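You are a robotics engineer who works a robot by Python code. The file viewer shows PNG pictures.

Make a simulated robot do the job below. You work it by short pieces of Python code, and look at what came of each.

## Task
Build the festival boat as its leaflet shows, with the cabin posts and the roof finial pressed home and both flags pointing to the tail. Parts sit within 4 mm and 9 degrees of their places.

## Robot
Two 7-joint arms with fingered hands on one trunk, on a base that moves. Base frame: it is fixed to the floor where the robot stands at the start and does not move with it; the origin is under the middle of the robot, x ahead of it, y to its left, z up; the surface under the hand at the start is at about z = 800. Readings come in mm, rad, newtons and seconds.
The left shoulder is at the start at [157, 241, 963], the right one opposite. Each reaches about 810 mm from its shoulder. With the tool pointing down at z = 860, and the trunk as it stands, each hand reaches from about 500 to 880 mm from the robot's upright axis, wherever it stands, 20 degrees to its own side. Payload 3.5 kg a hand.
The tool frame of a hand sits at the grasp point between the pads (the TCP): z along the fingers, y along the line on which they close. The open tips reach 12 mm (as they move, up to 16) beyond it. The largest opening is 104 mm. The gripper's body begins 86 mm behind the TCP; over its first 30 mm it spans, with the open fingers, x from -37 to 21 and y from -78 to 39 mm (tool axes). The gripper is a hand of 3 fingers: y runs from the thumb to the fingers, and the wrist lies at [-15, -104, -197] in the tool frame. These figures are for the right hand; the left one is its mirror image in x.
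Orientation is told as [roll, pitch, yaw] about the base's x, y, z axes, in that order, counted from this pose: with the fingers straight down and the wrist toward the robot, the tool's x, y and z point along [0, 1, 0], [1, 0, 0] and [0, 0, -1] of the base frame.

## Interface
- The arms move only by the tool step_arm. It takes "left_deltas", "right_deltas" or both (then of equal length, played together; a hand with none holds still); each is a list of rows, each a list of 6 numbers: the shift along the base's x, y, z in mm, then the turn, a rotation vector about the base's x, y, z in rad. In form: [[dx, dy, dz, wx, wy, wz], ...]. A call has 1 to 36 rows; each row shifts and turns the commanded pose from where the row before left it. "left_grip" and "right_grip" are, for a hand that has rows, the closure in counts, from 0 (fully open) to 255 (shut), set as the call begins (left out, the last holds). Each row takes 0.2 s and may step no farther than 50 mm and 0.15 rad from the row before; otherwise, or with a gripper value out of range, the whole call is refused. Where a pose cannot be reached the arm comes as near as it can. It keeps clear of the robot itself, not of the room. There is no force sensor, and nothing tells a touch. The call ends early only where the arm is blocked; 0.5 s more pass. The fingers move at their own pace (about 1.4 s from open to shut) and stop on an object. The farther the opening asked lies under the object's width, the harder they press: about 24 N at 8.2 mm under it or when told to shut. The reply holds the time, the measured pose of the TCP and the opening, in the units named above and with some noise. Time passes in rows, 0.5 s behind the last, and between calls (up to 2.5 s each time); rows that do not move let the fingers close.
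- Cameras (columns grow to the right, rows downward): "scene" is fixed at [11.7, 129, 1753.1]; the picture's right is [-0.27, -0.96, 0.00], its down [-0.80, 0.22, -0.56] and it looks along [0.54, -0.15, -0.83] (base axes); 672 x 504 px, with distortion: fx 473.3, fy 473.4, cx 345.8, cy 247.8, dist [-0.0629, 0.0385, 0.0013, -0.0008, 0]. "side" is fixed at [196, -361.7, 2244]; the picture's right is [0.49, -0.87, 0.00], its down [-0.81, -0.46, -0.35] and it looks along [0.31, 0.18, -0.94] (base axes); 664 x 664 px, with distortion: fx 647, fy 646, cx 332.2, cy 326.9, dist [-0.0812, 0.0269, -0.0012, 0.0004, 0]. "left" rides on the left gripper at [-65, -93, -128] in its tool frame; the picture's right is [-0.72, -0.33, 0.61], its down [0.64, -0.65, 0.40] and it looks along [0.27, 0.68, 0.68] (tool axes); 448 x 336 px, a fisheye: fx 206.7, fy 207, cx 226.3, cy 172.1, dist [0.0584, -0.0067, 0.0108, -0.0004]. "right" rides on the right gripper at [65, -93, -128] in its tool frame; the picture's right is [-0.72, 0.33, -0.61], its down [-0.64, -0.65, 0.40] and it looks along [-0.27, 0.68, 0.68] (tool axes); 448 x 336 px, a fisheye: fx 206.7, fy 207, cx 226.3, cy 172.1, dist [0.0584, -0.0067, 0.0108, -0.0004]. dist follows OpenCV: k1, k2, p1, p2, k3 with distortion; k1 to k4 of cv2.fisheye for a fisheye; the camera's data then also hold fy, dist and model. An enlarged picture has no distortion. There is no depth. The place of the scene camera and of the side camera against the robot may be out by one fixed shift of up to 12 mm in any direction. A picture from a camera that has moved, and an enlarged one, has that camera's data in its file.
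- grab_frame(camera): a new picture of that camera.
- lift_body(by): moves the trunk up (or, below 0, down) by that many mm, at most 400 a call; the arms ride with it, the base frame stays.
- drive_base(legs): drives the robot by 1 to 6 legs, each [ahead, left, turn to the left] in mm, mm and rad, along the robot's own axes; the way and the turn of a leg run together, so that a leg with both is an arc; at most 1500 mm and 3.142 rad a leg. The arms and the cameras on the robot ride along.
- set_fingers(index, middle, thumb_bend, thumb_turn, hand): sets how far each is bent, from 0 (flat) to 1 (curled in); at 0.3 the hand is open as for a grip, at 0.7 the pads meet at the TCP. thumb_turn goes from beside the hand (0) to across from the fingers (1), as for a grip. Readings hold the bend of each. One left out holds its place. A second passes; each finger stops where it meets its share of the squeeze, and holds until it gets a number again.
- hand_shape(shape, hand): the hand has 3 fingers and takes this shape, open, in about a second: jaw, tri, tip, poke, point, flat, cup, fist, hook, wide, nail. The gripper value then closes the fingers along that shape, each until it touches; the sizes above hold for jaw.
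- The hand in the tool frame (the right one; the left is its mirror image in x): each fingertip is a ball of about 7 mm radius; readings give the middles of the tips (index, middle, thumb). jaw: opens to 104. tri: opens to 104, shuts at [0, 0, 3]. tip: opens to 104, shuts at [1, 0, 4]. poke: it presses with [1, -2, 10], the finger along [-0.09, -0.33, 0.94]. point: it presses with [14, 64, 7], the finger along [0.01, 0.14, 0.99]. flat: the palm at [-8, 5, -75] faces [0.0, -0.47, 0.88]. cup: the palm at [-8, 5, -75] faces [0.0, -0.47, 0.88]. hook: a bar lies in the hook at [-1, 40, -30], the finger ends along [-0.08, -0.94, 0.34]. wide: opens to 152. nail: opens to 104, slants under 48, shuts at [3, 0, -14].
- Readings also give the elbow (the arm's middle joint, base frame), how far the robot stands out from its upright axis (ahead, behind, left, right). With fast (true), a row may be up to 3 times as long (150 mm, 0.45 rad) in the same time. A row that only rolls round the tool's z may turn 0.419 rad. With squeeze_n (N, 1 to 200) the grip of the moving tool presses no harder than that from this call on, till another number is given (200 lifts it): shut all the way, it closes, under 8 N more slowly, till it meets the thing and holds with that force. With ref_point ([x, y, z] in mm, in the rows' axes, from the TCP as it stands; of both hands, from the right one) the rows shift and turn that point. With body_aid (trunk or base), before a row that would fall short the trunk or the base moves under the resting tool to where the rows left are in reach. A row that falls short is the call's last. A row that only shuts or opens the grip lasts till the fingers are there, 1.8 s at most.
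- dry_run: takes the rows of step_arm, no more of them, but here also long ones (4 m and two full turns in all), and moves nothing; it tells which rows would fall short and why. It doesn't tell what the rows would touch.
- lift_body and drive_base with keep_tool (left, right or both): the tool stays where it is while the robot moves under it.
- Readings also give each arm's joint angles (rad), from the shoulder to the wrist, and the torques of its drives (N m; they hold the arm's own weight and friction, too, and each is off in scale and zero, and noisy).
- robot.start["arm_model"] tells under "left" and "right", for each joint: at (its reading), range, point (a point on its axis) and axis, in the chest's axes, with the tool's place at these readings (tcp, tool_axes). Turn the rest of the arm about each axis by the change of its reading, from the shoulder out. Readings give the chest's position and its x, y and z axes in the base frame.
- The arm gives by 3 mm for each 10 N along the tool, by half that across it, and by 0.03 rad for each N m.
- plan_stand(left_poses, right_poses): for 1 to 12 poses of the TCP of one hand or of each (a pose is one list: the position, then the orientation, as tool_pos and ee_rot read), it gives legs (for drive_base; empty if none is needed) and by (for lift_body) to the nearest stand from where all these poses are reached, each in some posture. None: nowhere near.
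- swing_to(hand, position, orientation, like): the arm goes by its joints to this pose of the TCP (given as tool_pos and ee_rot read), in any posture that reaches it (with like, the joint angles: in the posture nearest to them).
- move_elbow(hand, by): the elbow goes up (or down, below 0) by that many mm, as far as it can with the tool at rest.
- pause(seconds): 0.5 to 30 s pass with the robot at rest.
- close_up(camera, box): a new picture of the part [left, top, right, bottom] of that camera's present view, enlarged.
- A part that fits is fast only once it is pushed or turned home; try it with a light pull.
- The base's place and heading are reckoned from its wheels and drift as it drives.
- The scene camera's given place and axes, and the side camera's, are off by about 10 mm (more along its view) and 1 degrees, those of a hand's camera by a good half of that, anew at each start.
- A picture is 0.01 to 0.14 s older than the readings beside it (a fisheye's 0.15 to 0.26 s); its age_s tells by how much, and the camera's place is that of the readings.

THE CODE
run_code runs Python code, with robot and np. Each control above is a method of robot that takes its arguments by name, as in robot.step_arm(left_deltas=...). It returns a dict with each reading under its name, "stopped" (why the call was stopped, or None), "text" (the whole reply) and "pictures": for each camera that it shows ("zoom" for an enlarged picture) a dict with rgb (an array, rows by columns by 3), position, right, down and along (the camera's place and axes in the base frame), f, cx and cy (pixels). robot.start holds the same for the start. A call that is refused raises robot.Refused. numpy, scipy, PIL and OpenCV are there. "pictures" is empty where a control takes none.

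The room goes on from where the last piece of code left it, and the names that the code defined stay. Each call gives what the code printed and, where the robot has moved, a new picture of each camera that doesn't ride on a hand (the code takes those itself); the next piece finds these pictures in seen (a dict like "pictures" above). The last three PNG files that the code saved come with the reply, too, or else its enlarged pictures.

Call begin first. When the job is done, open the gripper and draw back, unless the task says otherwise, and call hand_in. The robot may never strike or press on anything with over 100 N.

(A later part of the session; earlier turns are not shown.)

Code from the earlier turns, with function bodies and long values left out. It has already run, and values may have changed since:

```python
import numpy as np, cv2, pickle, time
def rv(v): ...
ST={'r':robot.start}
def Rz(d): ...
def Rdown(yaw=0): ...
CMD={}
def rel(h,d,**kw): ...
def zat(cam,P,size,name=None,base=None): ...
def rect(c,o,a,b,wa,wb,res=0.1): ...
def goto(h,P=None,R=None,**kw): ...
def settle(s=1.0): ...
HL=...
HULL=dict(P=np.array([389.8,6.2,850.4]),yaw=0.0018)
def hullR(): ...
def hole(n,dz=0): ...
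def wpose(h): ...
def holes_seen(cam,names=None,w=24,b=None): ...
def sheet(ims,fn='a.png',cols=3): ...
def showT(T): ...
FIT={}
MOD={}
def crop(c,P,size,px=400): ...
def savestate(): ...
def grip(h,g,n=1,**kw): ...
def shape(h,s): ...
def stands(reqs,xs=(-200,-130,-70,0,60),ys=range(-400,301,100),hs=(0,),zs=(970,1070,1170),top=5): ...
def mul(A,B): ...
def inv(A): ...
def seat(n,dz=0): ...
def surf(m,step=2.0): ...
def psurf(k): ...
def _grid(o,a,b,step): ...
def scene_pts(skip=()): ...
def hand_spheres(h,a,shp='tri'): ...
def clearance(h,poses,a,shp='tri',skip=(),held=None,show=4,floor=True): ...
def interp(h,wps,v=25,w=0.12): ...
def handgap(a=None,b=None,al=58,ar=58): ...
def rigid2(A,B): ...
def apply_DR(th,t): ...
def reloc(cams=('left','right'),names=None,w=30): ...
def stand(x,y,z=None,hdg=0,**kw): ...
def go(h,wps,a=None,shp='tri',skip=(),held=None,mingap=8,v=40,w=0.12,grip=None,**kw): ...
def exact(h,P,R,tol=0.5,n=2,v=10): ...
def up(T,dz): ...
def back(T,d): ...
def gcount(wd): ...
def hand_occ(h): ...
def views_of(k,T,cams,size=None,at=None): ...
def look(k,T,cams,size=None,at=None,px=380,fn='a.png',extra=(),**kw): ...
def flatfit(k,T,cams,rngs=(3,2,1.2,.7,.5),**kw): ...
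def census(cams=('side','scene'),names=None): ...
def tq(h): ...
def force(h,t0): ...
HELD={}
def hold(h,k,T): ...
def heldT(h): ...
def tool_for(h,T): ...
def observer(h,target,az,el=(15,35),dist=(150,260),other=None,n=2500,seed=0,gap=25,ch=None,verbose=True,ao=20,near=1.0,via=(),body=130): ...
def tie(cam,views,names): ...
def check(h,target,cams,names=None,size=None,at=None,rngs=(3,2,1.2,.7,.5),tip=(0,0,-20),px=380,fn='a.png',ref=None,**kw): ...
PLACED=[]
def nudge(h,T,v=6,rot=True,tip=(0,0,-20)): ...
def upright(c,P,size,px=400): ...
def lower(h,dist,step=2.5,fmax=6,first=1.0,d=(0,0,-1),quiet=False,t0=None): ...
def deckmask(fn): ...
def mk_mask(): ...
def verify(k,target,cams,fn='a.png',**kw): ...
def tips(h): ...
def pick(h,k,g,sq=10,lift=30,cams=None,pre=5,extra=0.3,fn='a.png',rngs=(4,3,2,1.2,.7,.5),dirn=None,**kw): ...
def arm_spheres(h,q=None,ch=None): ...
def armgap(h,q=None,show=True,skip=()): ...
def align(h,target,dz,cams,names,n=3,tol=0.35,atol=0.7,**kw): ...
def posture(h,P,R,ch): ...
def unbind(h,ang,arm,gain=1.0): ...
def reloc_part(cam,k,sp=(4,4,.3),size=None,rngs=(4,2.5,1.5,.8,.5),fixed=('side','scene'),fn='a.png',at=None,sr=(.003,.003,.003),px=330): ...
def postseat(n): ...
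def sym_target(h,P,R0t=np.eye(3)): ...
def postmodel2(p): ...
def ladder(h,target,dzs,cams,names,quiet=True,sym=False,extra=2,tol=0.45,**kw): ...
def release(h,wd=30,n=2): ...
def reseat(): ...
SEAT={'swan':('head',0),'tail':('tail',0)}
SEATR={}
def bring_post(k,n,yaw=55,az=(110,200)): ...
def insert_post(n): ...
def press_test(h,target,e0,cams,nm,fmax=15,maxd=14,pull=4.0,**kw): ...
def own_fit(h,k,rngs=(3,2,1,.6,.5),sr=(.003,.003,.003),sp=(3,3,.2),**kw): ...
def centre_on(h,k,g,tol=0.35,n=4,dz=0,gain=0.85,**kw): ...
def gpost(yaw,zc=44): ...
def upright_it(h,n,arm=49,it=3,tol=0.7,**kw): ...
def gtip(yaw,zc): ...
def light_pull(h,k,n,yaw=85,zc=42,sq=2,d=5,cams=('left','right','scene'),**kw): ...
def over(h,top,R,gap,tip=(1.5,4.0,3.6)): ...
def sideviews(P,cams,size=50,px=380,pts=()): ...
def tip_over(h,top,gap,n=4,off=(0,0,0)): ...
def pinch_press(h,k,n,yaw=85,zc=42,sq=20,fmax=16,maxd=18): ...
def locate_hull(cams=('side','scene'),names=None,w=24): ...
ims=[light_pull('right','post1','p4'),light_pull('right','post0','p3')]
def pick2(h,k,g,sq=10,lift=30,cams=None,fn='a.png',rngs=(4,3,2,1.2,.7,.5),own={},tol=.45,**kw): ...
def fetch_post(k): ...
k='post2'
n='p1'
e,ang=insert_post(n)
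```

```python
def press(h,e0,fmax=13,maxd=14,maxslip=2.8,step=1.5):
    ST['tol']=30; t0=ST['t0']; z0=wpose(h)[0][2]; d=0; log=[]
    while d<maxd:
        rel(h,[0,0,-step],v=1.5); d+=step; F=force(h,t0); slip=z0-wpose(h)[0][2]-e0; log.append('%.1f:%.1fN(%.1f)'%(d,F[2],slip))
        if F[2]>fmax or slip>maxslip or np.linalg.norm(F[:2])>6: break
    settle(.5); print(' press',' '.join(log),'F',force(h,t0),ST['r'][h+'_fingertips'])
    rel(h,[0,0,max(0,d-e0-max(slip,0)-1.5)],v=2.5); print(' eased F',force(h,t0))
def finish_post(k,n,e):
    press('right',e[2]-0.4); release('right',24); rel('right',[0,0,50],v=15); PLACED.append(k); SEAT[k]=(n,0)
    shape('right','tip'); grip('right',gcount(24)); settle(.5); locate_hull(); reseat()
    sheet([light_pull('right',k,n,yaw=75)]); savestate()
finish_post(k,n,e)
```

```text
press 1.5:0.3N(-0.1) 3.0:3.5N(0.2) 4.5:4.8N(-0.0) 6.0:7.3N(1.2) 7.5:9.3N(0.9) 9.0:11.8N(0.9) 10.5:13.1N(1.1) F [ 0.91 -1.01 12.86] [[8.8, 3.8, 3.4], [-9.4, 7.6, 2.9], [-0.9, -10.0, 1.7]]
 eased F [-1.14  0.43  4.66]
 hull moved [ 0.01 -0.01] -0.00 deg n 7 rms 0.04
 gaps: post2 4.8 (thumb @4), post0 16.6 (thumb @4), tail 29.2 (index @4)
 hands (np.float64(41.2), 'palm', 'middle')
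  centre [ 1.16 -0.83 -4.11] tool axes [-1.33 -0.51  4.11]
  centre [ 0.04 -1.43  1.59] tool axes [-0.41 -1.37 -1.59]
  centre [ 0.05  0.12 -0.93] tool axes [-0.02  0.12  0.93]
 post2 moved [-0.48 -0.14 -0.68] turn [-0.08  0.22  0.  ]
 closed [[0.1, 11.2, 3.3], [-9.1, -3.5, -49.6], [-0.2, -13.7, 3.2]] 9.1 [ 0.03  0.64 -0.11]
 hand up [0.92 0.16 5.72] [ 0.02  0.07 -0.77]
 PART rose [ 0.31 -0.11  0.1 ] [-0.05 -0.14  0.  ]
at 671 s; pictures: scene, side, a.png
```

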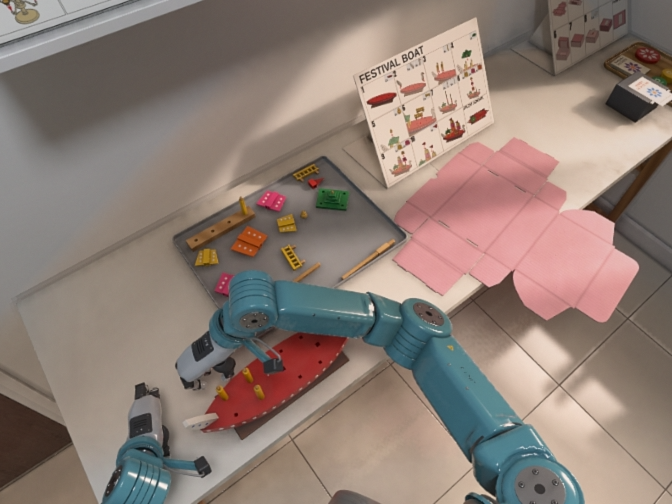

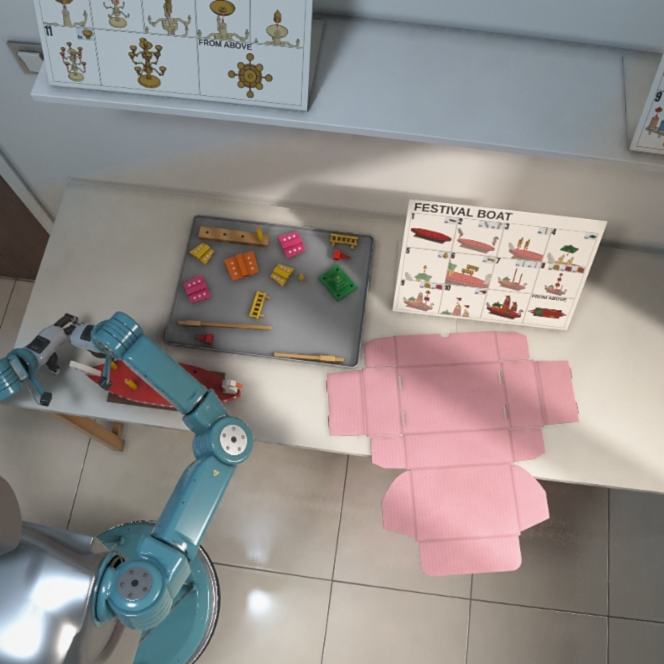

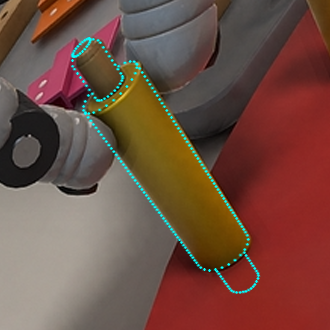

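```python
k='post3'; fetch_post(k)
n='p2'; bring_post(k,n,yaw=80,az=(135,200)); print(ST['r']['right_fingertips'])
e,ang=insert_post(n)
```

```text
gaps: post2 24.1 (thumb @0), post0 29.6 (thumb @1), post1 46.9 (thumb @1)
 hands (np.float64(46.7), 'palm', 'middle')
 gaps: floor 32.3 (thumb @0), tail 35.4 (thumb @0), hull 61.7 (thumb @0)
 base [ 68.13 131.01   0.  ] chest z 1109.0
 drift at hull [-1.69 -1.41] -0.05 deg n 5 rms 0.15
 gaps: post3 19.4 (index @10), wall 53.0 (middle @7), rack 72.1 (index @10)
 arm right swan 78, hull 139, floor 165
 fixed cams: post3 [ 0.12 -0.17  0.01] ['0/45', '120/167']
 own cam: drift [-0.33  0.35 -0.01] 130/168
  centre [ 0.38 -1.15 -2.09] tool axes [-1.2   0.17  2.08]
  centre [ 0.8  -1.47 -0.76] tool axes [-1.58  0.53  0.76]
  centre [-0.6   0.6  -0.31] tool axes [ 0.7  -0.49  0.31]
  centre [ 0.29  1.29 -0.61] tool axes [1.22 0.52 0.61]
  centre [ 0.26 -0.47 -1.56] tool axes [-0.51  0.17  1.56]
 closed 4.0 [[8.0, 2.2, 3.4], [-8.9, 9.4, 4.7], [0.6, -11.0, 1.9]] F [0.31 0.04 0.12]
 lifted 2.8 [[6.9, 1.4, 3.3], [-7.5, 8.9, 5.0], [1.0, -9.0, 1.9]]
 fit inl ['ri 54/127', 'sc 50/119', 'si 0/3'] sd [0.82 0.37 1.11] [0.26 0.4  0.06] shift [0.23 0.21 0.  ]
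 post3 moved [-1.65 -0.83 -1.13] turn [1.23 0.76 0.  ]
 gaps: rack 15.2 (part @0), floor 30.7 (part @0), orange 37.9 (part @0)
 base [-136.26  135.99    0.  ] chest z 1109.0
 hull moved [ 0.   -0.02] 0.00 deg n 8 rms 0.01
 drift at hull [ 0.42 -0.65] -0.16 deg n 12 rms 0.30
 gaps: post0 23.6 (part @4), post2 36.6 (part @6), post1 38.3 (part @5)
 gaps: hull 14.0 (part @4), post2 25.5 (middle @4), tail 32.1 (part @4)
 observer [425.9  249.71 872.88] az,el [138.61  19.08] d 144 margin 0.30 rot 0.61
 gaps: floor 30.6 (thumb @9), tail 40.2 (palm @9), hull 57.0 (thumb @9)
 hands (np.float64(49.2), 'palm', 'middle')
 arm left tail 137, hull 177, post2 203
 tie left ['main'] [ 0.15  0.26 -0.48]
 tie: no holes
 fit inl ['le 146/176', 'ri 104/199', 'sc 97/152'] sd [0.14 0.11 0.19] [0.07 0.08 0.06] shift [0.03 0.46 0.01]
 in hand shifted [-0.45 -0.92  2.48] [-2.32  1.4   0.  ] 
 TIP-target [-1.69 -1.49 33.01] ang [-2.27  1.69 -0.01]
[[8.4, 0.4, 1.1], [-9.9, 8.8, 2.8], [0.0, -9.6, 2.3]]
 dz 21.0 tip [-0.75  0.51 20.78] ang [ 0.25 -0.05 -0.02]
 dz 17.5 tip [ 0.3  -0.01 17.48] ang [ 0.16 -0.35  0.03]
 tie left ['main'] [ 0.14  0.24 -0.43]
 tie: no holes
 fit inl ['le 102/178', 'ri 89/192', 'sc 63/138'] sd [0.16 0.12 0.25] [0.09 0.1  0.06] shift [0.03 0.6  0.02]
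 in hand shifted [ 0.34  0.41 -0.12] [ 0.07 -0.2   0.  ] 
 TIP-target [ 0.06 -0.47 15.67] ang [-0.14 -0.26 -0.02]
 arm right swan 105, hull 145, post1 155
 lower 2.5:[-0.1, -0.0, 0.3] 5.0:[-0.0, 0.1, 0.1] 7.5:[-0.3, -0.1, 0.3] 10.0:[-0.0, -0.1, 0.4] 12.5:[0.1, -0.2, 0.3] 15.0:[0.1, 0.1, 0.2] 15.2:[0.2, 0.1, -0.2]
 moved [  1.     0.01 -15.44] cmd 15.168840075206163 F [ 0.16  0.1  -0.33]
 tie left ['main'] [ 0.15  0.25 -0.44]
 tie: no holes
 fit inl ['le 78/146', 'ri 60/157', 'sc 44/123'] sd [0.21 0.15 0.63] [0.21 0.22 0.06] shift [0.07 0.19 0.05]
 in hand shifted [-1.09  0.1  -0.  ] [0.67 0.96 0.  ] 
 TIP-target [-0.28 -0.29  0.22] ang [0.46 0.73 0.  ]
[[7.8, 0.1, 2.4], [-9.9, 8.8, 2.8], [-1.0, -9.6, 1.7]]
at 719 s; pictures: scene, side, a.png
```

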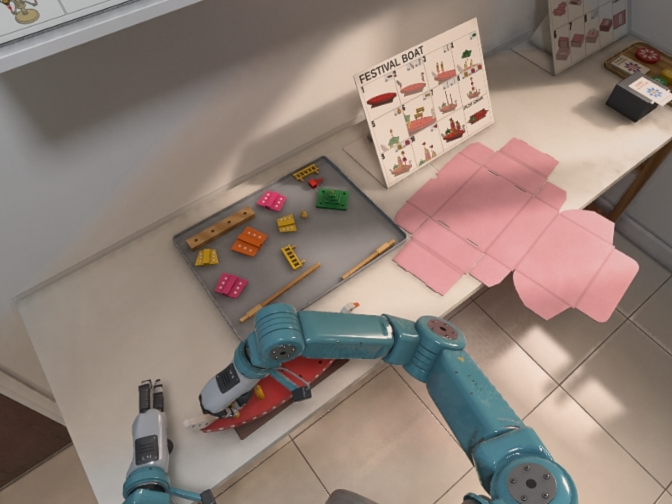

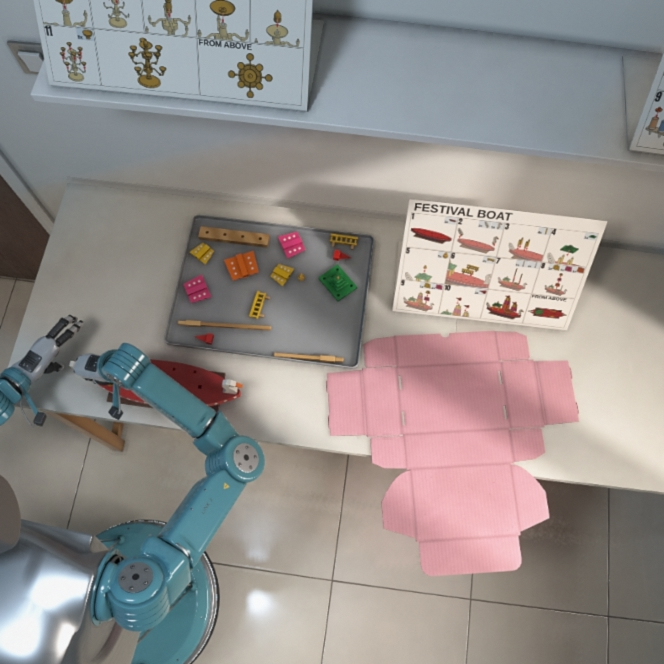

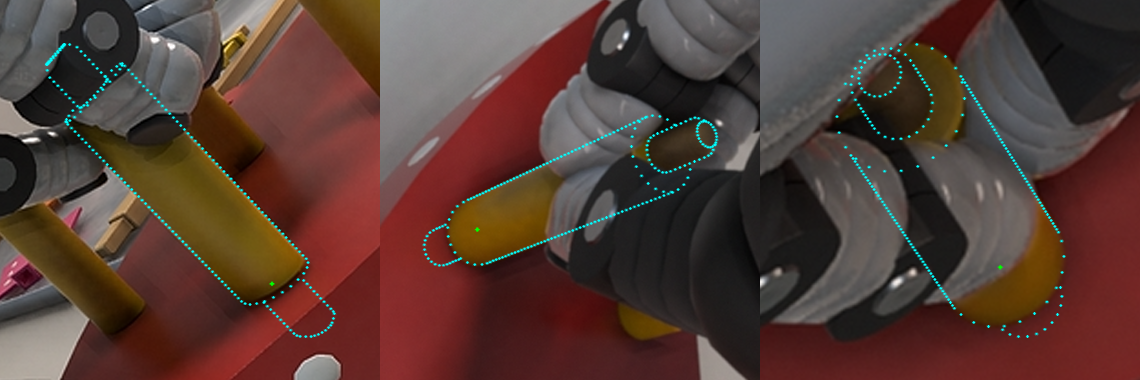

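```python
finish_post(k,n,np.array([0,0,1.3]))
```

```text
press 1.5:2.4N(-0.5) 3.0:4.3N(-0.1) 4.5:6.7N(0.2) 6.0:8.1N(-0.2) 7.5:11.7N(0.1) 9.0:12.6N(0.6) 10.5:12.7N(2.3) 12.0:14.0N(3.4) F [ 2.75 -0.87 13.14] [[8.3, -1.3, 2.4], [-9.5, 8.5, 2.5], [-1.0, -9.6, 1.7]]
 eased F [3.06 0.69 4.88]
 hull: too few holes 1
 gaps: post3 5.7 (thumb @3), post1 16.0 (thumb @3), tail 21.6 (index @3)
 hands (np.float64(42.3), 'palm', 'middle')
  centre [ 1.62  0.84 -3.54] tool axes [-1.35  1.23  3.54]
  centre [-0.56 -1.08  0.14] tool axes [ 0.27 -1.19 -0.14]
  centre [-0.55  0.39  0.59] tool axes [ 0.64  0.23 -0.58]
 post3 moved [-0.65  0.3   0.48] turn [ 0.1   0.12 -0.  ]
 closed [[0.5, 11.9, 4.1], [-9.4, -4.1, -49.8], [0.0, -12.3, 2.3]] 9.0 [-0.12 -0.5  -0.06]
 hand up [0.27 1.19 3.33] [-0.46 -1.69 -0.54]
 PART rose [ 0.15 -0.14 -0.01] [-0.29  0.08  0.  ]
at 744 s; pictures: scene, side, a.png
```

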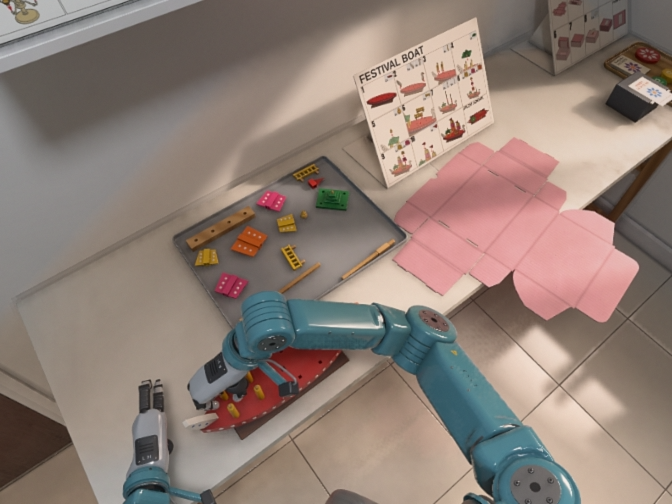

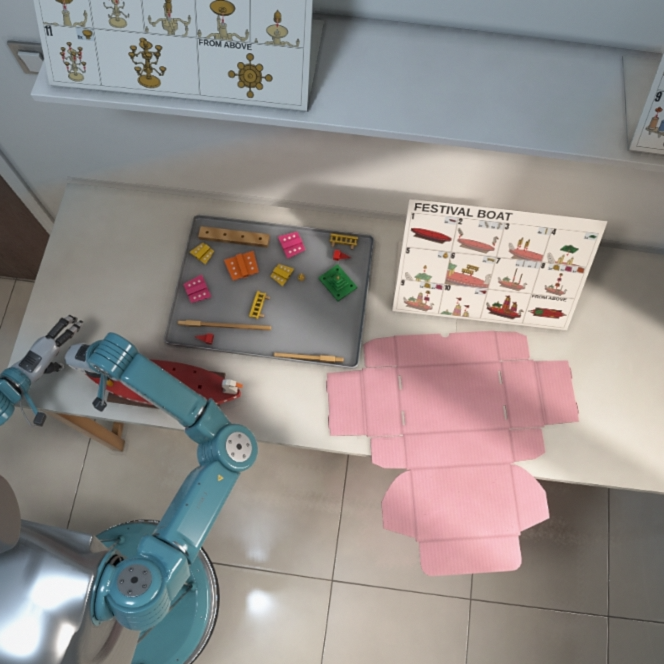

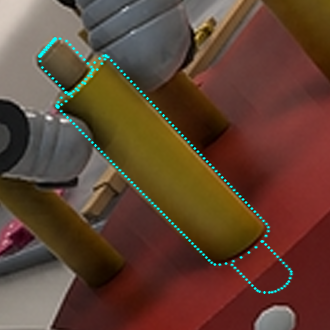

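```python
go('right',[up(CMD['right'],30),([400,-60,1020],Rdown(20))]); go('left',[up(CMD['left'],60),([300,330,1020],Rdown(-30))]); shape('right','tri'); settle(.5); locate_hull()
k='roof'; T=FIT[k]; FIT[k]=(np.array([*T[0][:2],804.5]),Rz(np.degrees(np.arctan2(T[1][1,0],T[1][0,0]))-180)); showT(FIT[k])
g_rf=(np.array([0,0,7.9+3.6]),Rdown(0)); A=mul(FIT[k],g_rf); SEATROOF=lambda:(HULL['P']+hullR()@np.array([0,90.5,52.2]),hullR())
print(stands([('right',*A),('right',*up(A,60))],xs=(0,30,60),ys=range(-200,201,50),zs=(1040,1110)))
print(stands([('right',*mul(SEATROOF(),g_rf)),('right',*up(mul(SEATROOF(),g_rf),60))],xs=(-180,-140,-100),ys=range(0,301,50),zs=(1110,)))
clearance('right',[A],45)
stand(50,-20); settle(); reloc(); grip('right',gcount(76),squeeze_n=10)
go('right',[up(A,100),up(A,40)]); settle(); armgap('right'); reloc_part('right',k)
```

```text
gaps: post3 21.7 (thumb @0), post2 29.9 (middle @0), post1 35.3 (thumb @0)
 hands (np.float64(42.2), 'palm', 'middle')
 gaps: floor 31.8 (thumb @0), tail 40.6 (palm @0), hull 56.4 (thumb @0)
 hull moved [0.   0.04] -0.00 deg n 6 rms 0.01
  P [ 705.28 -322.25  804.5 ] x [0.734, -0.679, -0.0] y [0.679, 0.734, 0.0] z [0.0, -0.0, 1.0]
[(0.8, 60, 150, 0, 1110), (0.8, 60, 200, 0, 1110), (0.77, 30, 100, 0, 1110), (0.77, 30, 200, 0, 1040), (0.75, 60, 100, 0, 1110)]
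[(0.68, -180, 150, 0, 1110), (0.62, -180, 100, 0, 1110), (0.62, -140, 100, 0, 1110), (0.59, -180, 200, 0, 1110), (0.52, -180, 250, 0, 1110)]
 gaps: floor 0.6 (index @0), roof 7.5 (thumb @0), flag2 21.5 (index @0), rim 37.8 (middle @0)
 base [ 48.15 -24.88   0.01] chest z 1110.0
 drift at hull [-0.82  2.55] -0.04 deg n 6 rms 0.05
 gaps: roof 34.5 (thumb @13), floor 40.6 (index @13), flag2 43.1 (index @13)
 arm right floor 131, rim 149, mastS 150
 fixed cams: roof [ 0.04 -0.14  0.21] ['328/576', '334/470']
 own cam: drift [-0.23 -0.82  0.11] 390/599
at 759 s; pictures: scene, side, a.png
```

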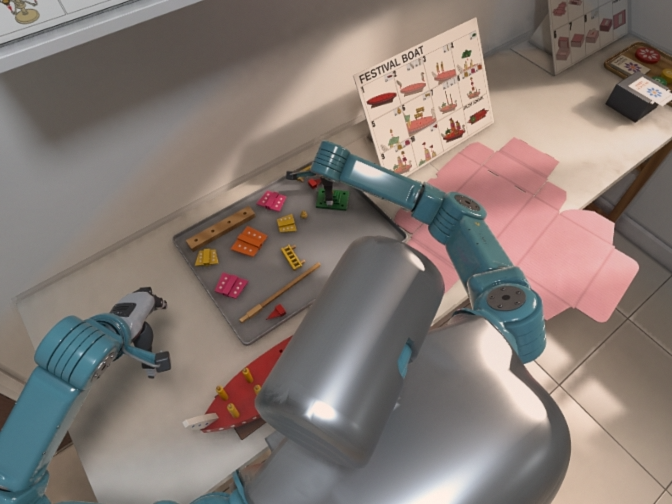

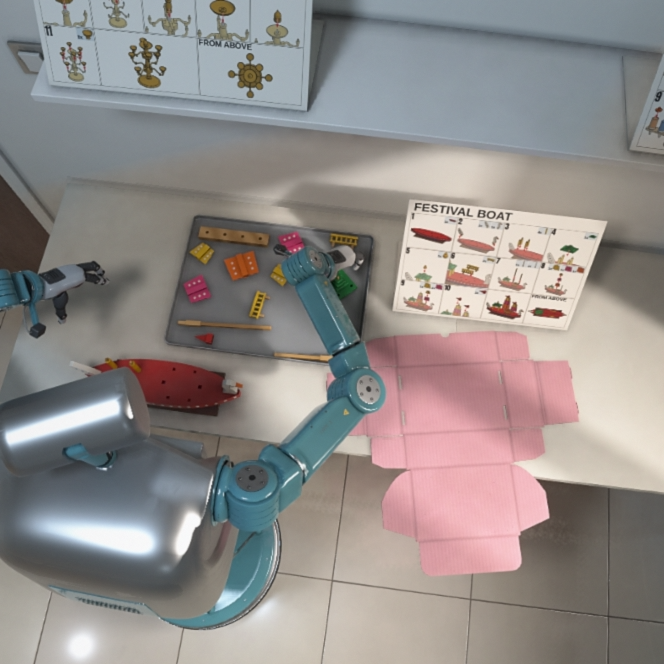

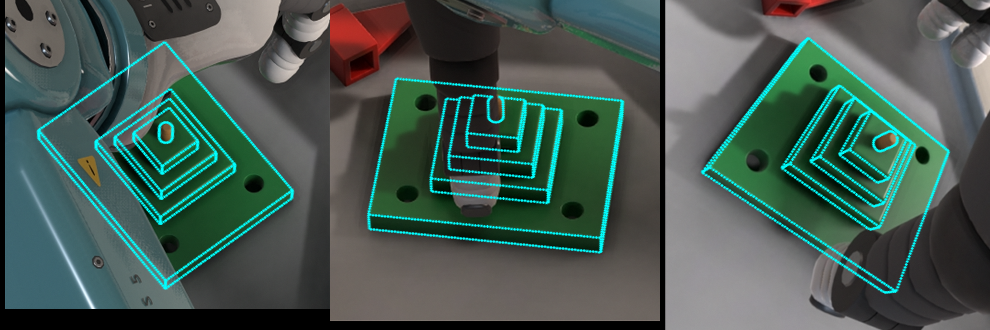

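```python
z=zat('scene',FIT[k][0],110); T=FIT[k]
for sx in(-1,1):
  for sy in(-1,1):
    o=T[0]+T[1]@np.array([20*sx,27.5*sy,7.9]); im=rect(z,o,T[1][:,0],T[1][:,1],11,11,.1).astype(float)[...,1]; m=im<0.6*np.median(np.r_[im[0],im[-1]]); ys,xs=np.nonzero(m); print(sx,sy,np.array([xs.mean(),ys.mean()])*.1-5.5,'dia %.1f'%(2*np.sqrt(m.sum()*.01/np.pi)))
def pick3(h,k,g,sq=10,lift=30,cams=None,fn='a.png',rngs=(4,3,2,1.2,.7,.5),own={},tol=.6,touch=2.0,maxdown=7,**kw):
    A=mul(FIT[k],g); goto(h,*up(A,8),v=8); settle(.6); centre_on(h,k,g,tol=tol,n=3,gain=.75,dz=4,**own)
    rel(h,[0,0,-1]); t0=tq(h); d=1; log=[]
    while d<maxdown:
        rel(h,[0,0,-0.75]); d+=.75; F=force(h,t0); log.append('%.1f'%F[2])
        if F[2]>touch: break
    settle(.5); T0=own_fit(h,k,**own); print(' touch',log,'off',wpose(h)[0]-mul(T0,g)[0],'tips z',tips(h)[:,2]-804.4)
    r=grip(h,255,n=4,squeeze_n=sq); settle(.5); print(' closed',r[h+'_gripper_width'],ST['r'][h+'_fingertips'],'F',force(h,t0))
    g2=mul(inv(T0),wpose(h))
    rel(h,[0,0,lift],v=4); settle(.7); print(' lifted',ST['r'][h+'_gripper_width'],ST['r'][h+'_fingertips'])
    T=look(k,mul(wpose(h),inv(g2)),cams or [h,'scene','side'],rngs=rngs,extra=tips(h),fn=fn,**kw); hold(h,k,T); FIT[k]=T
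pick3('right',k,g_rf,sq=8,lift=15)
```

```text
-1 -1 [-0.08 -0.38] dia 7.1
-1 1 [-0.01 -0.33] dia 7.1
1 -1 [-0.   -0.51] dia 7.2
1 1 [ 0.48 -1.54] dia 7.6
  centre [-1.08  0.11 -5.48] tool axes [-0.64 -0.87  5.48]
  centre [ 0.41  0.61 -2.17] tool axes [ 0.73 -0.12  2.17]
  centre [ 1.22  0.11 -0.09] tool axes [0.91 0.83 0.09]
  centre [ 0.45 -0.52  0.3 ] tool axes [-0.08  0.69 -0.3 ]
 touch ['-0.3', '-0.5', '-0.1', '0.3', '0.5', '2.1'] off [-1.24 -0.17 -0.33] tips z [8.19 7.13 8.12]
 closed 55.6 [[9.4, 34.6, 5.1], [-8.5, 34.9, 4.0], [0.0, -34.8, 3.1]] F [0.25 0.11 1.84]
 lifted 54.9 [[9.4, 34.6, 5.1], [-8.5, 34.9, 4.0], [0.0, -34.8, 3.1]]
 fit inl ['ri 246/509', 'sc 210/403', 'si 234/405'] sd [0.22 0.2  0.33] [0.18 0.16 0.11] shift [0.18 0.21 0.1 ]
 roof moved [-0.67  0.83  0.1 ] turn [-0.24  0.24  0.5 ]
at 771 s; pictures: scene, side, a.png
```

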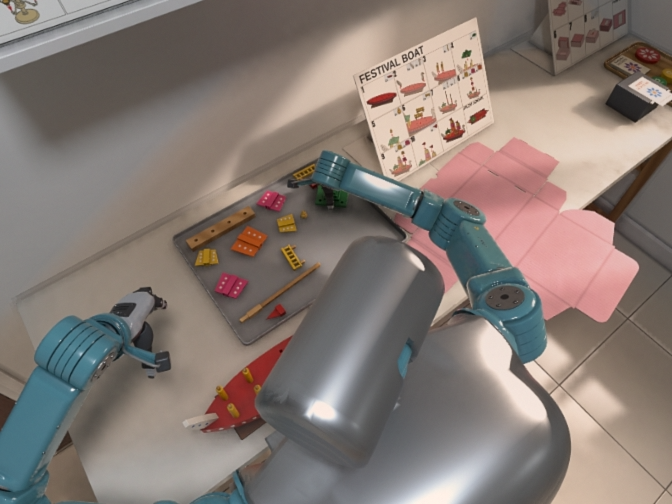

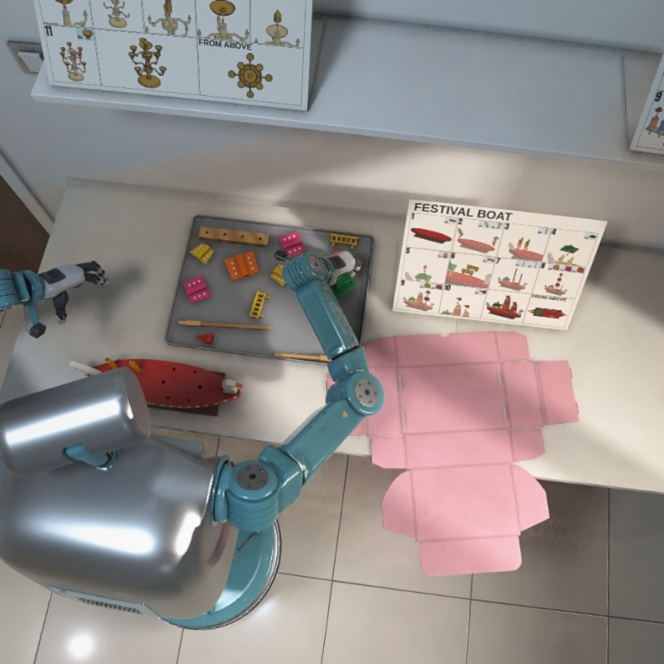

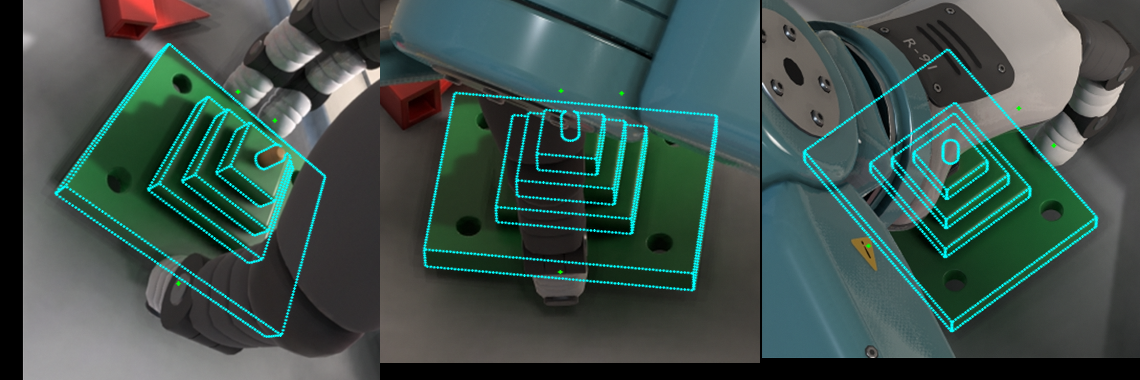

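```python
settle(2); T=look(k,heldT('right'),['right'],rngs=(1.5,.7,.5),fn=None,sp=(.5,.5,.5))
go('right',[up(wpose('right'),60),([640,-200,990],Rdown(0))],held=HELD['right'],v=25,w=.08)
stand(-140,100); settle(); locate_hull(); reloc()
B=tool_for('right',up(SEATROOF(),22)); go('right',[up(B,50),B],held=HELD['right'],v=20,w=.08,mingap=5); settle(); FIT[k]=heldT('right')
O=observer('left',SEATROOF()[0]+[0,0,8],(115,170),el=(8,30),dist=(170,260),n=3000,ao=35)
go('left',[O]); settle()
RK=dict(size=125,at=(0,0,10),tip=(0,0,0)); cams=['left','right','scene','side']; nm=['main','r1','r3']
e,ang=check('right',SEATROOF(),cams,nm,rngs=(4,3,2,1,.6,.5),**RK)
```

```text
fit inl ['ri 227/509'] sd [0.26 0.29 0.33] [0.24 0.29 0.18] shift [0.08]
 roof moved [-0.27 -0.55 -0.04] turn [-0.69  0.65 -0.13]
 gaps: flag2 12.2 (part @0), floor 13.2 (part @0), finial 32.9 (part @0)
 base [-144.13   97.52    0.  ] chest z 1109.0
 hull moved [ 0.01 -0.01] -0.00 deg n 7 rms 0.01
 drift at hull [ 3.48 -0.62] -0.00 deg n 12 rms 0.55
 gaps: post0 12.2 (part @11), post2 12.2 (part @11), post1 12.2 (part @11)
 observer [415.69 255.32 882.22] az,el [130.06  29.87] d 174 margin 0.43 rot 0.23
 gaps: tail 47.0 (index @5), floor 62.7 (thumb @8), hull 66.9 (thumb @8)
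 hands (np.float64(47.3), 'cam', 'cam')
 tie left ['r3'] [-0.08  0.17 -0.29]
 tie right ['main', 'r3'] [-0.94 -0.33 -0.22]
 fit inl ['le 17/458', 'ri 49/471', 'sc 29/91', 'si 30/377'] sd [0.41 0.19 0.36] [0.65 1.05 0.24] shift [0.02 0.01 0.01 0.02]
 in hand shifted [ 4.3   0.33 -1.61] [ 0.49 -5.58  0.23] 
 TIP-target [ 5.98  0.24 24.5 ] ang [ 0.87 -5.65 -0.05]
at 787 s; pictures: scene, side, a.png
```

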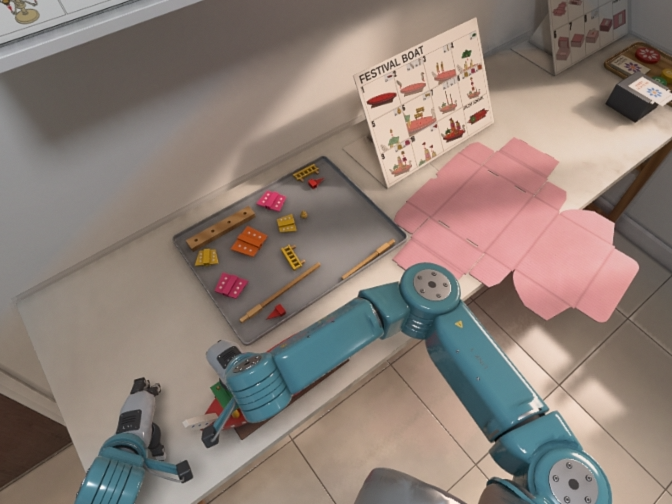

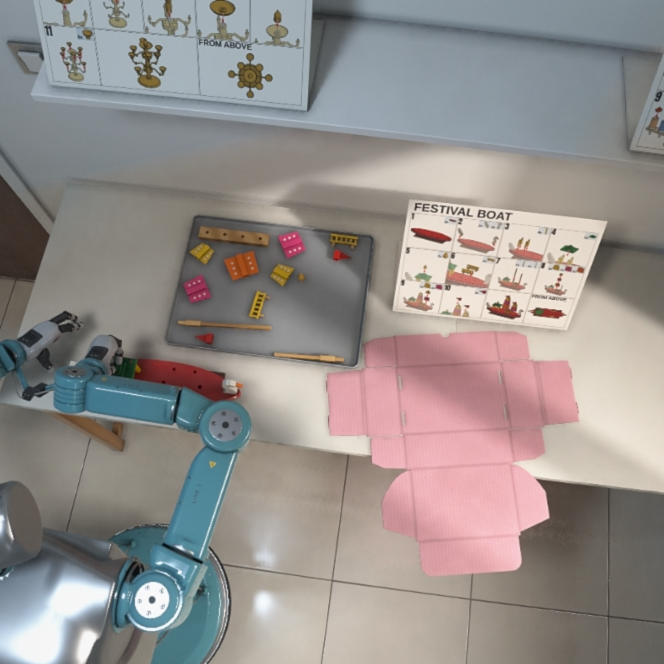

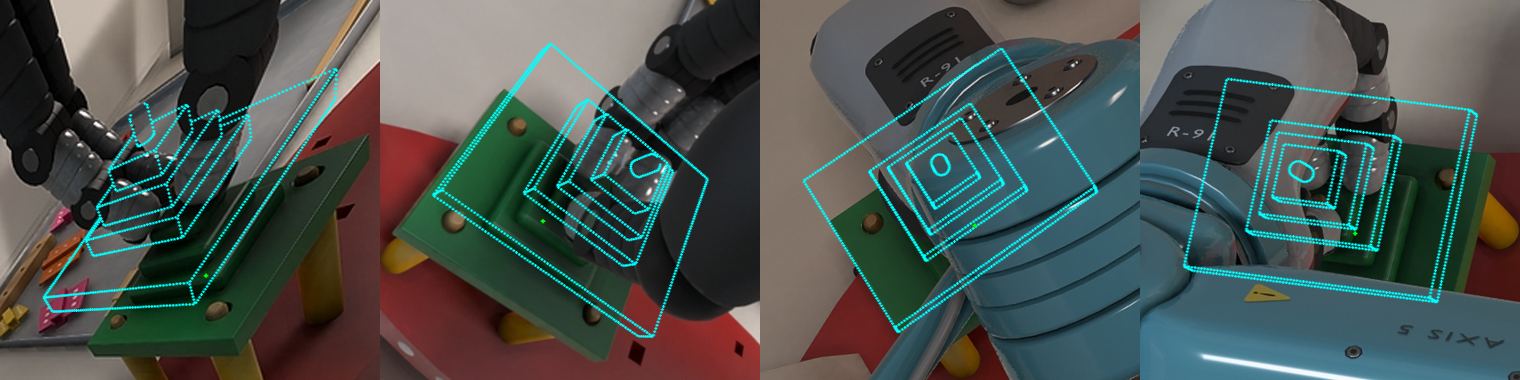

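```python
print(ST['r']['right_gripper_width'],ST['r']['right_fingertips'],tips('right')-SEATROOF()[0])
release('right',40); rel('right',[0,0,40],v=10); FIT['roof']=SEATROOF(); PLACED.append('roof')
go('right',[([440,-80,1020],Rdown(30))]); settle(); locate_hull(); FIT['roof']=SEATROOF()
T=verify('roof',SEATROOF(),['left','right','scene','side'],rngs=(4,3,2,1,.6,.5))
```

```text
13.0 [[8.4, 7.8, 1.9], [-8.8, 10.9, 3.0], [1.1, -9.7, 0.8]] [[ 9.73  7.26 35.57]
 [13.29 -9.84 34.26]
 [-7.58 -0.51 36.5 ]]
 gaps: roof 33.4 (thumb @0), post0 54.6 (middle @0), post2 56.0 (index @0)
 hull moved [-0.02  0.01] 0.01 deg n 9 rms 0.01
 fit inl ['le 281/555', 'ri 277/636', 'sc 489/624', 'si 436/668'] sd [0.16 0.16 0.23] [0.09 0.07 0.05] shift [0.21 0.24 0.07 0.07]
 roof moved [-0.5   0.4  -0.04] turn [0.65 0.06 0.24]
at 792 s; pictures: scene, side, a.png
```

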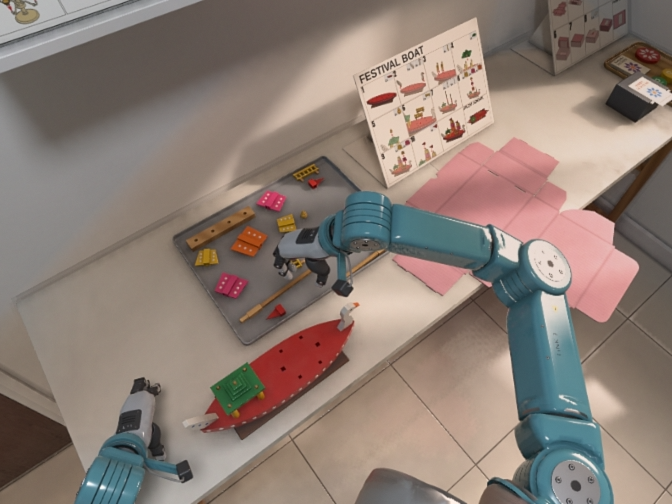

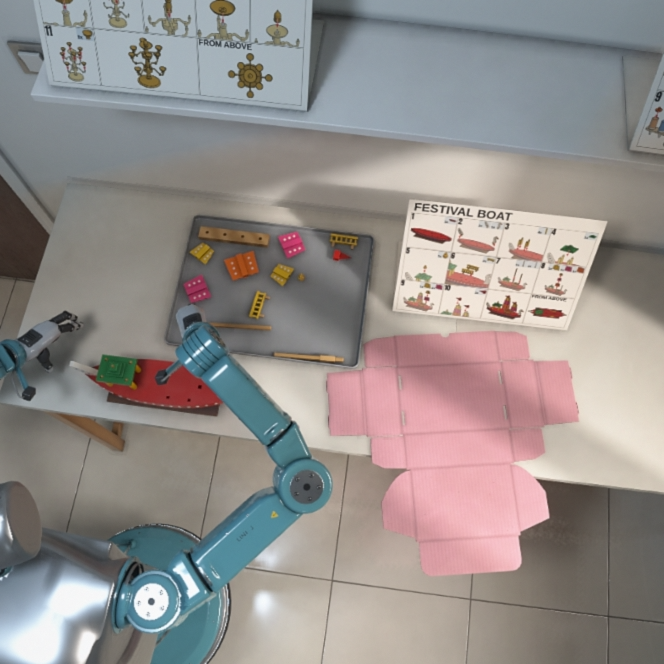

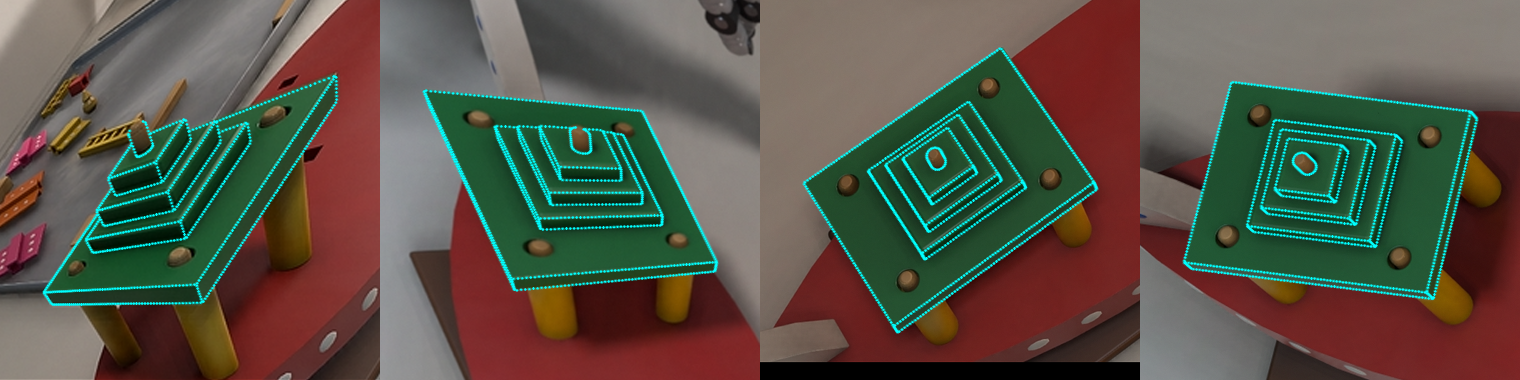

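```python
SEATOFF={}
def reseat():
    for k,(n,dz) in SEAT.items(): FIT[k]=(hole(n,dz)+hullR()@SEATOFF.get(k,np.zeros(3)),hullR()@SEATR.get(k,np.eye(3)))
HL_extra=dict(roof=(0,90.5))
def hole(n,dz=0): return HULL['P']+hullR()@np.array([*(HL.get(n) or HL_extra[n]),dz])
SEAT['roof']=('roof',52.2); SEATOFF['roof']=hullR().T@(T[0]-hole('roof',52.2)); reseat(); savestate()
k='finial'; FIT[k]=(np.array([703.55,-233.11,804.4]),np.eye(3))
def gfin(yaw): R=Rdown(yaw); return np.array([0,0,15.2])-3.7*R[:,2]-R@np.array([0.0,1.8,0]),R
for yw in(-40,-20,0,20): print(yw,end=''); clearance('right',[mul(FIT[k],gfin(yw))],22)
go('left',[up(CMD['left'],50),([300,300,1020],Rdown(-30))])
stand(50,30); settle(); reloc(); grip('right',gcount(32),squeeze_n=4)
g=gfin(-20); A=mul(FIT[k],g)
go('right',[up(A,100),up(A,30)]); settle(); armgap('right'); reloc_part('right',k,size=50)
```

```text
-40 gaps: finial 7.8 (index @0), floor 7.9 (index @0), y2 11.3 (thumb @0), pink2 41.1 (index @0)
-20 gaps: finial 7.9 (index @0), floor 7.9 (index @0), y2 14.4 (index @0), pink2 33.0 (index @0)
0 gaps: y2 7.3 (index @0), finial 7.9 (index @0), floor 7.9 (index @0), pink2 27.8 (index @0)
20 gaps: y2 2.7 (index @0), finial 7.8 (index @0), floor 7.9 (index @0), pink2 25.8 (index @0)
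 gaps: tail 48.7 (thumb @0), floor 63.2 (thumb @0), hull 66.9 (thumb @0)
 base [59.4  25.38  0.02] chest z 1110.0
 drift at hull [-2.31 -0.71] -0.10 deg n 6 rms 0.19
 gaps: finial 23.3 (index @11), y2 34.4 (thumb @11), floor 37.9 (index @11)
 arm right swan 178, mastS 188, floor 190
 fixed cams: finial [-0.03 -0.18 -0.11] ['11/44', '22/30']
 own cam: drift [-0.62  0.94 -0.08] 46/49
at 801 s; pictures: scene, side, a.png
```

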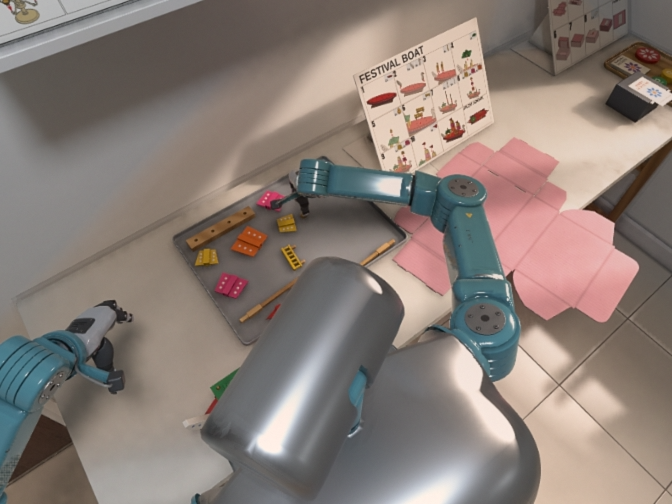

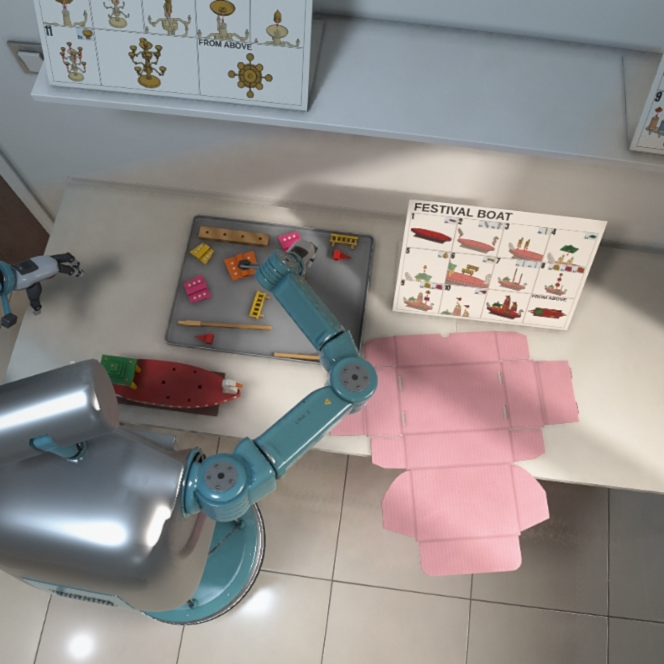

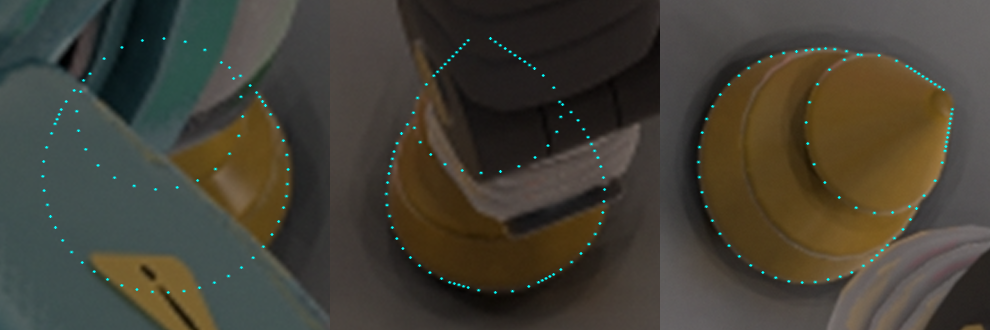

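```python
def shut(h,sq,n=5):
    r=grip(h,255,n=n,squeeze_n=sq); w=r[h+'_fingertips']
    for i in range(6):
        r=settle(.6); w2=r[h+'_fingertips']
        if abs((w[0][1]-w[2][1])-(w2[0][1]-w2[2][1]))<1.3: break
        w=w2
    return r
def pick2(h,k,g,sq=10,lift=30,cams=None,fn='a.png',rngs=(4,3,2,1.2,.7,.5),own={},tol=.45,**kw):
    A=mul(FIT[k],g); goto(h,*up(A,4),v=8); settle(.6); centre_on(h,k,g,tol=tol,n=4,gain=.75,**own); t0=tq(h)
    T0=own_fit(h,k,**own)
    r=shut(h,sq); print(' closed',r[h+'_gripper_width'],ST['r'][h+'_fingertips'],'F',force(h,t0))
    g2=mul(inv(T0),wpose(h))
    rel(h,[0,0,lift],v=6); settle(.7); print(' lifted',ST['r'][h+'_gripper_width'],ST['r'][h+'_fingertips'])
    T=look(k,mul(wpose(h),inv(g2)),cams or [h,'scene','side'],rngs=rngs,extra=tips(h),fn=fn,**kw); hold(h,k,T); FIT[k]=T
FK_=dict(size=55,step=.7,sr=(.12,.12,.001))
pick2('right',k,g,sq=3,lift=6,own=dict(size=50,step=.7),cams=['right','scene','side','left'],rngs=(2.5,1.5,1,.6,.5),**FK_); showT(FIT[k]); print(tips('right')-FIT[k][0])
```

```text
centre [-0.12 -0.17 -2.82] tool axes [-0.21 -0.05  2.82]
  centre [ 0.37  0.1  -0.76] tool axes [0.21 0.32 0.76]
 closed 2.9 [[9.0, 5.4, 4.3], [-9.3, 9.3, 4.9], [0.0, -11.6, 3.6]] F [ 0.87 -0.46  0.46]
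 lifted 1.7 [[8.7, 5.8, 3.9], [-8.9, 9.8, 4.7], [0.6, -12.5, 3.4]]
 fit inl ['ri 34/57', 'sc 9/35', 'si 0/28', 'le 36/63'] sd [0.45 0.46 0.59] [1.08 0.87 0.06] shift [0.15 0.03 0.   0.12]
 finial moved [-2.77 -0.01 -0.87] turn [ 4.51  1.36 -0.  ]
  P [ 699.89 -232.21  809.75] x [1.0, 0.002, -0.023] y [-0.0, 0.997, 0.079] z [0.023, -0.079, 0.997]
[[  9.34   6.2   16.89]
 [  7.12 -11.71  16.05]
 [-10.62   4.8   17.39]]
at 809 s; pictures: scene, side, a.png
```

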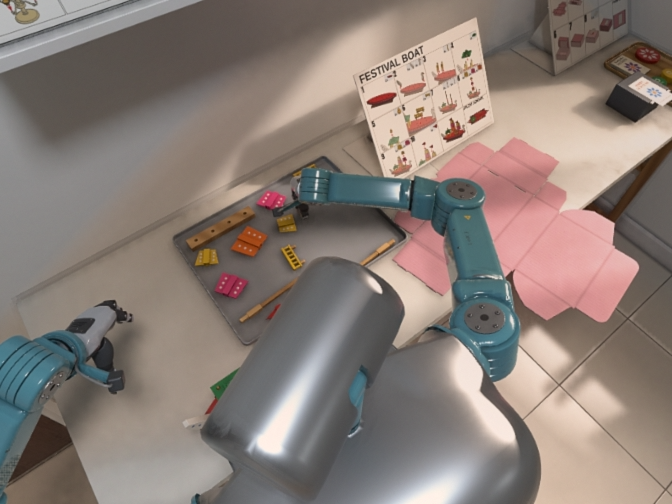

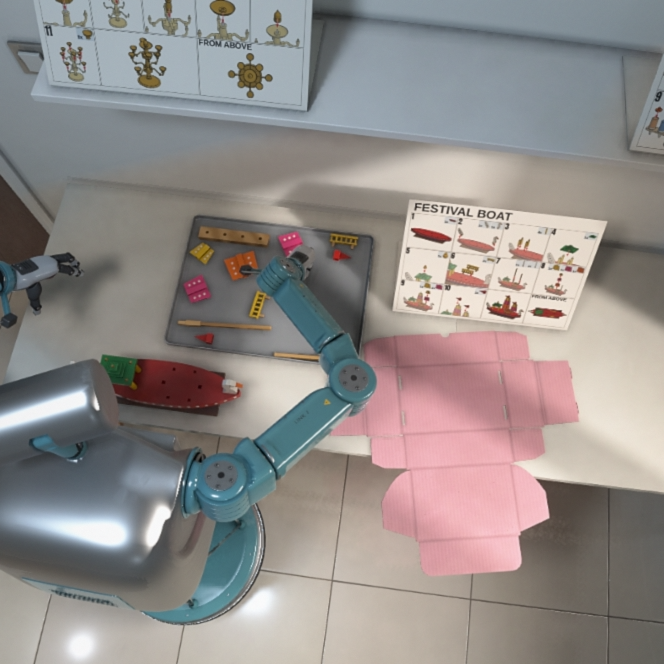

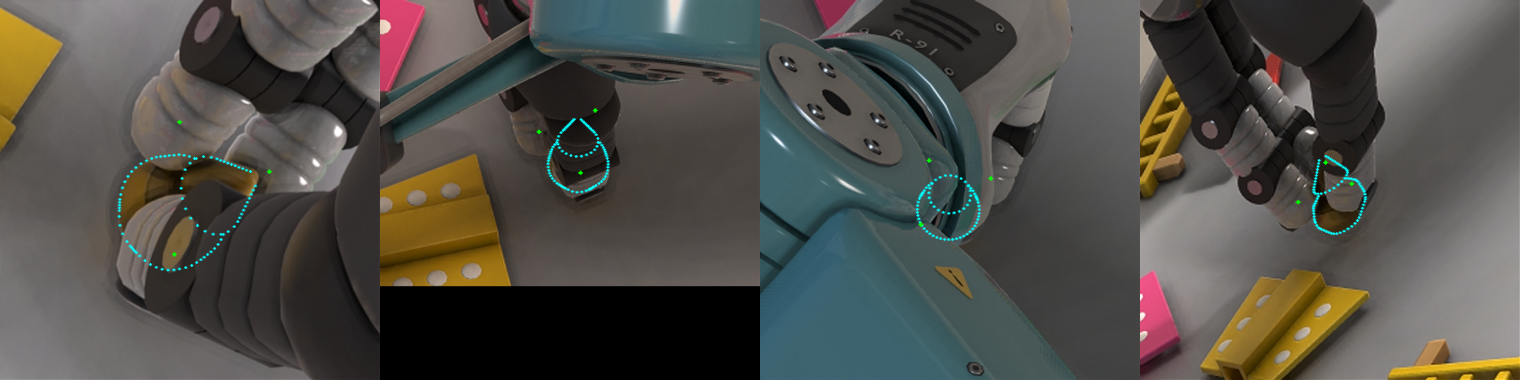

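```python
def ownpic(h,P,size=40,px=330):
    z=zat(h,P,size); return crop(z,P,size,px)
def creep(h,secs=(5,5),size=45,at=(0,0,5)):
    f=lambda: ownpic(h,wpose(h)[0]+wpose(h)[1]@np.array(at,float),size); ims=[f()]
    for s in secs: settle(s); ims.append(f()); print(ST['r'][h+'_fingertips'],ST['r'][h+'_gripper_width'])
    sheet(ims)
creep('right',at=(0,0,10))
```

```text
[[8.7, 5.8, 3.9], [-8.9, 9.8, 4.7], [0.6, -12.5, 3.4]] 1.7
[[8.7, 5.8, 3.9], [-8.9, 9.8, 4.7], [0.6, -12.5, 3.4]] 1.7
at 819 s; pictures: scene, side, a.png
```

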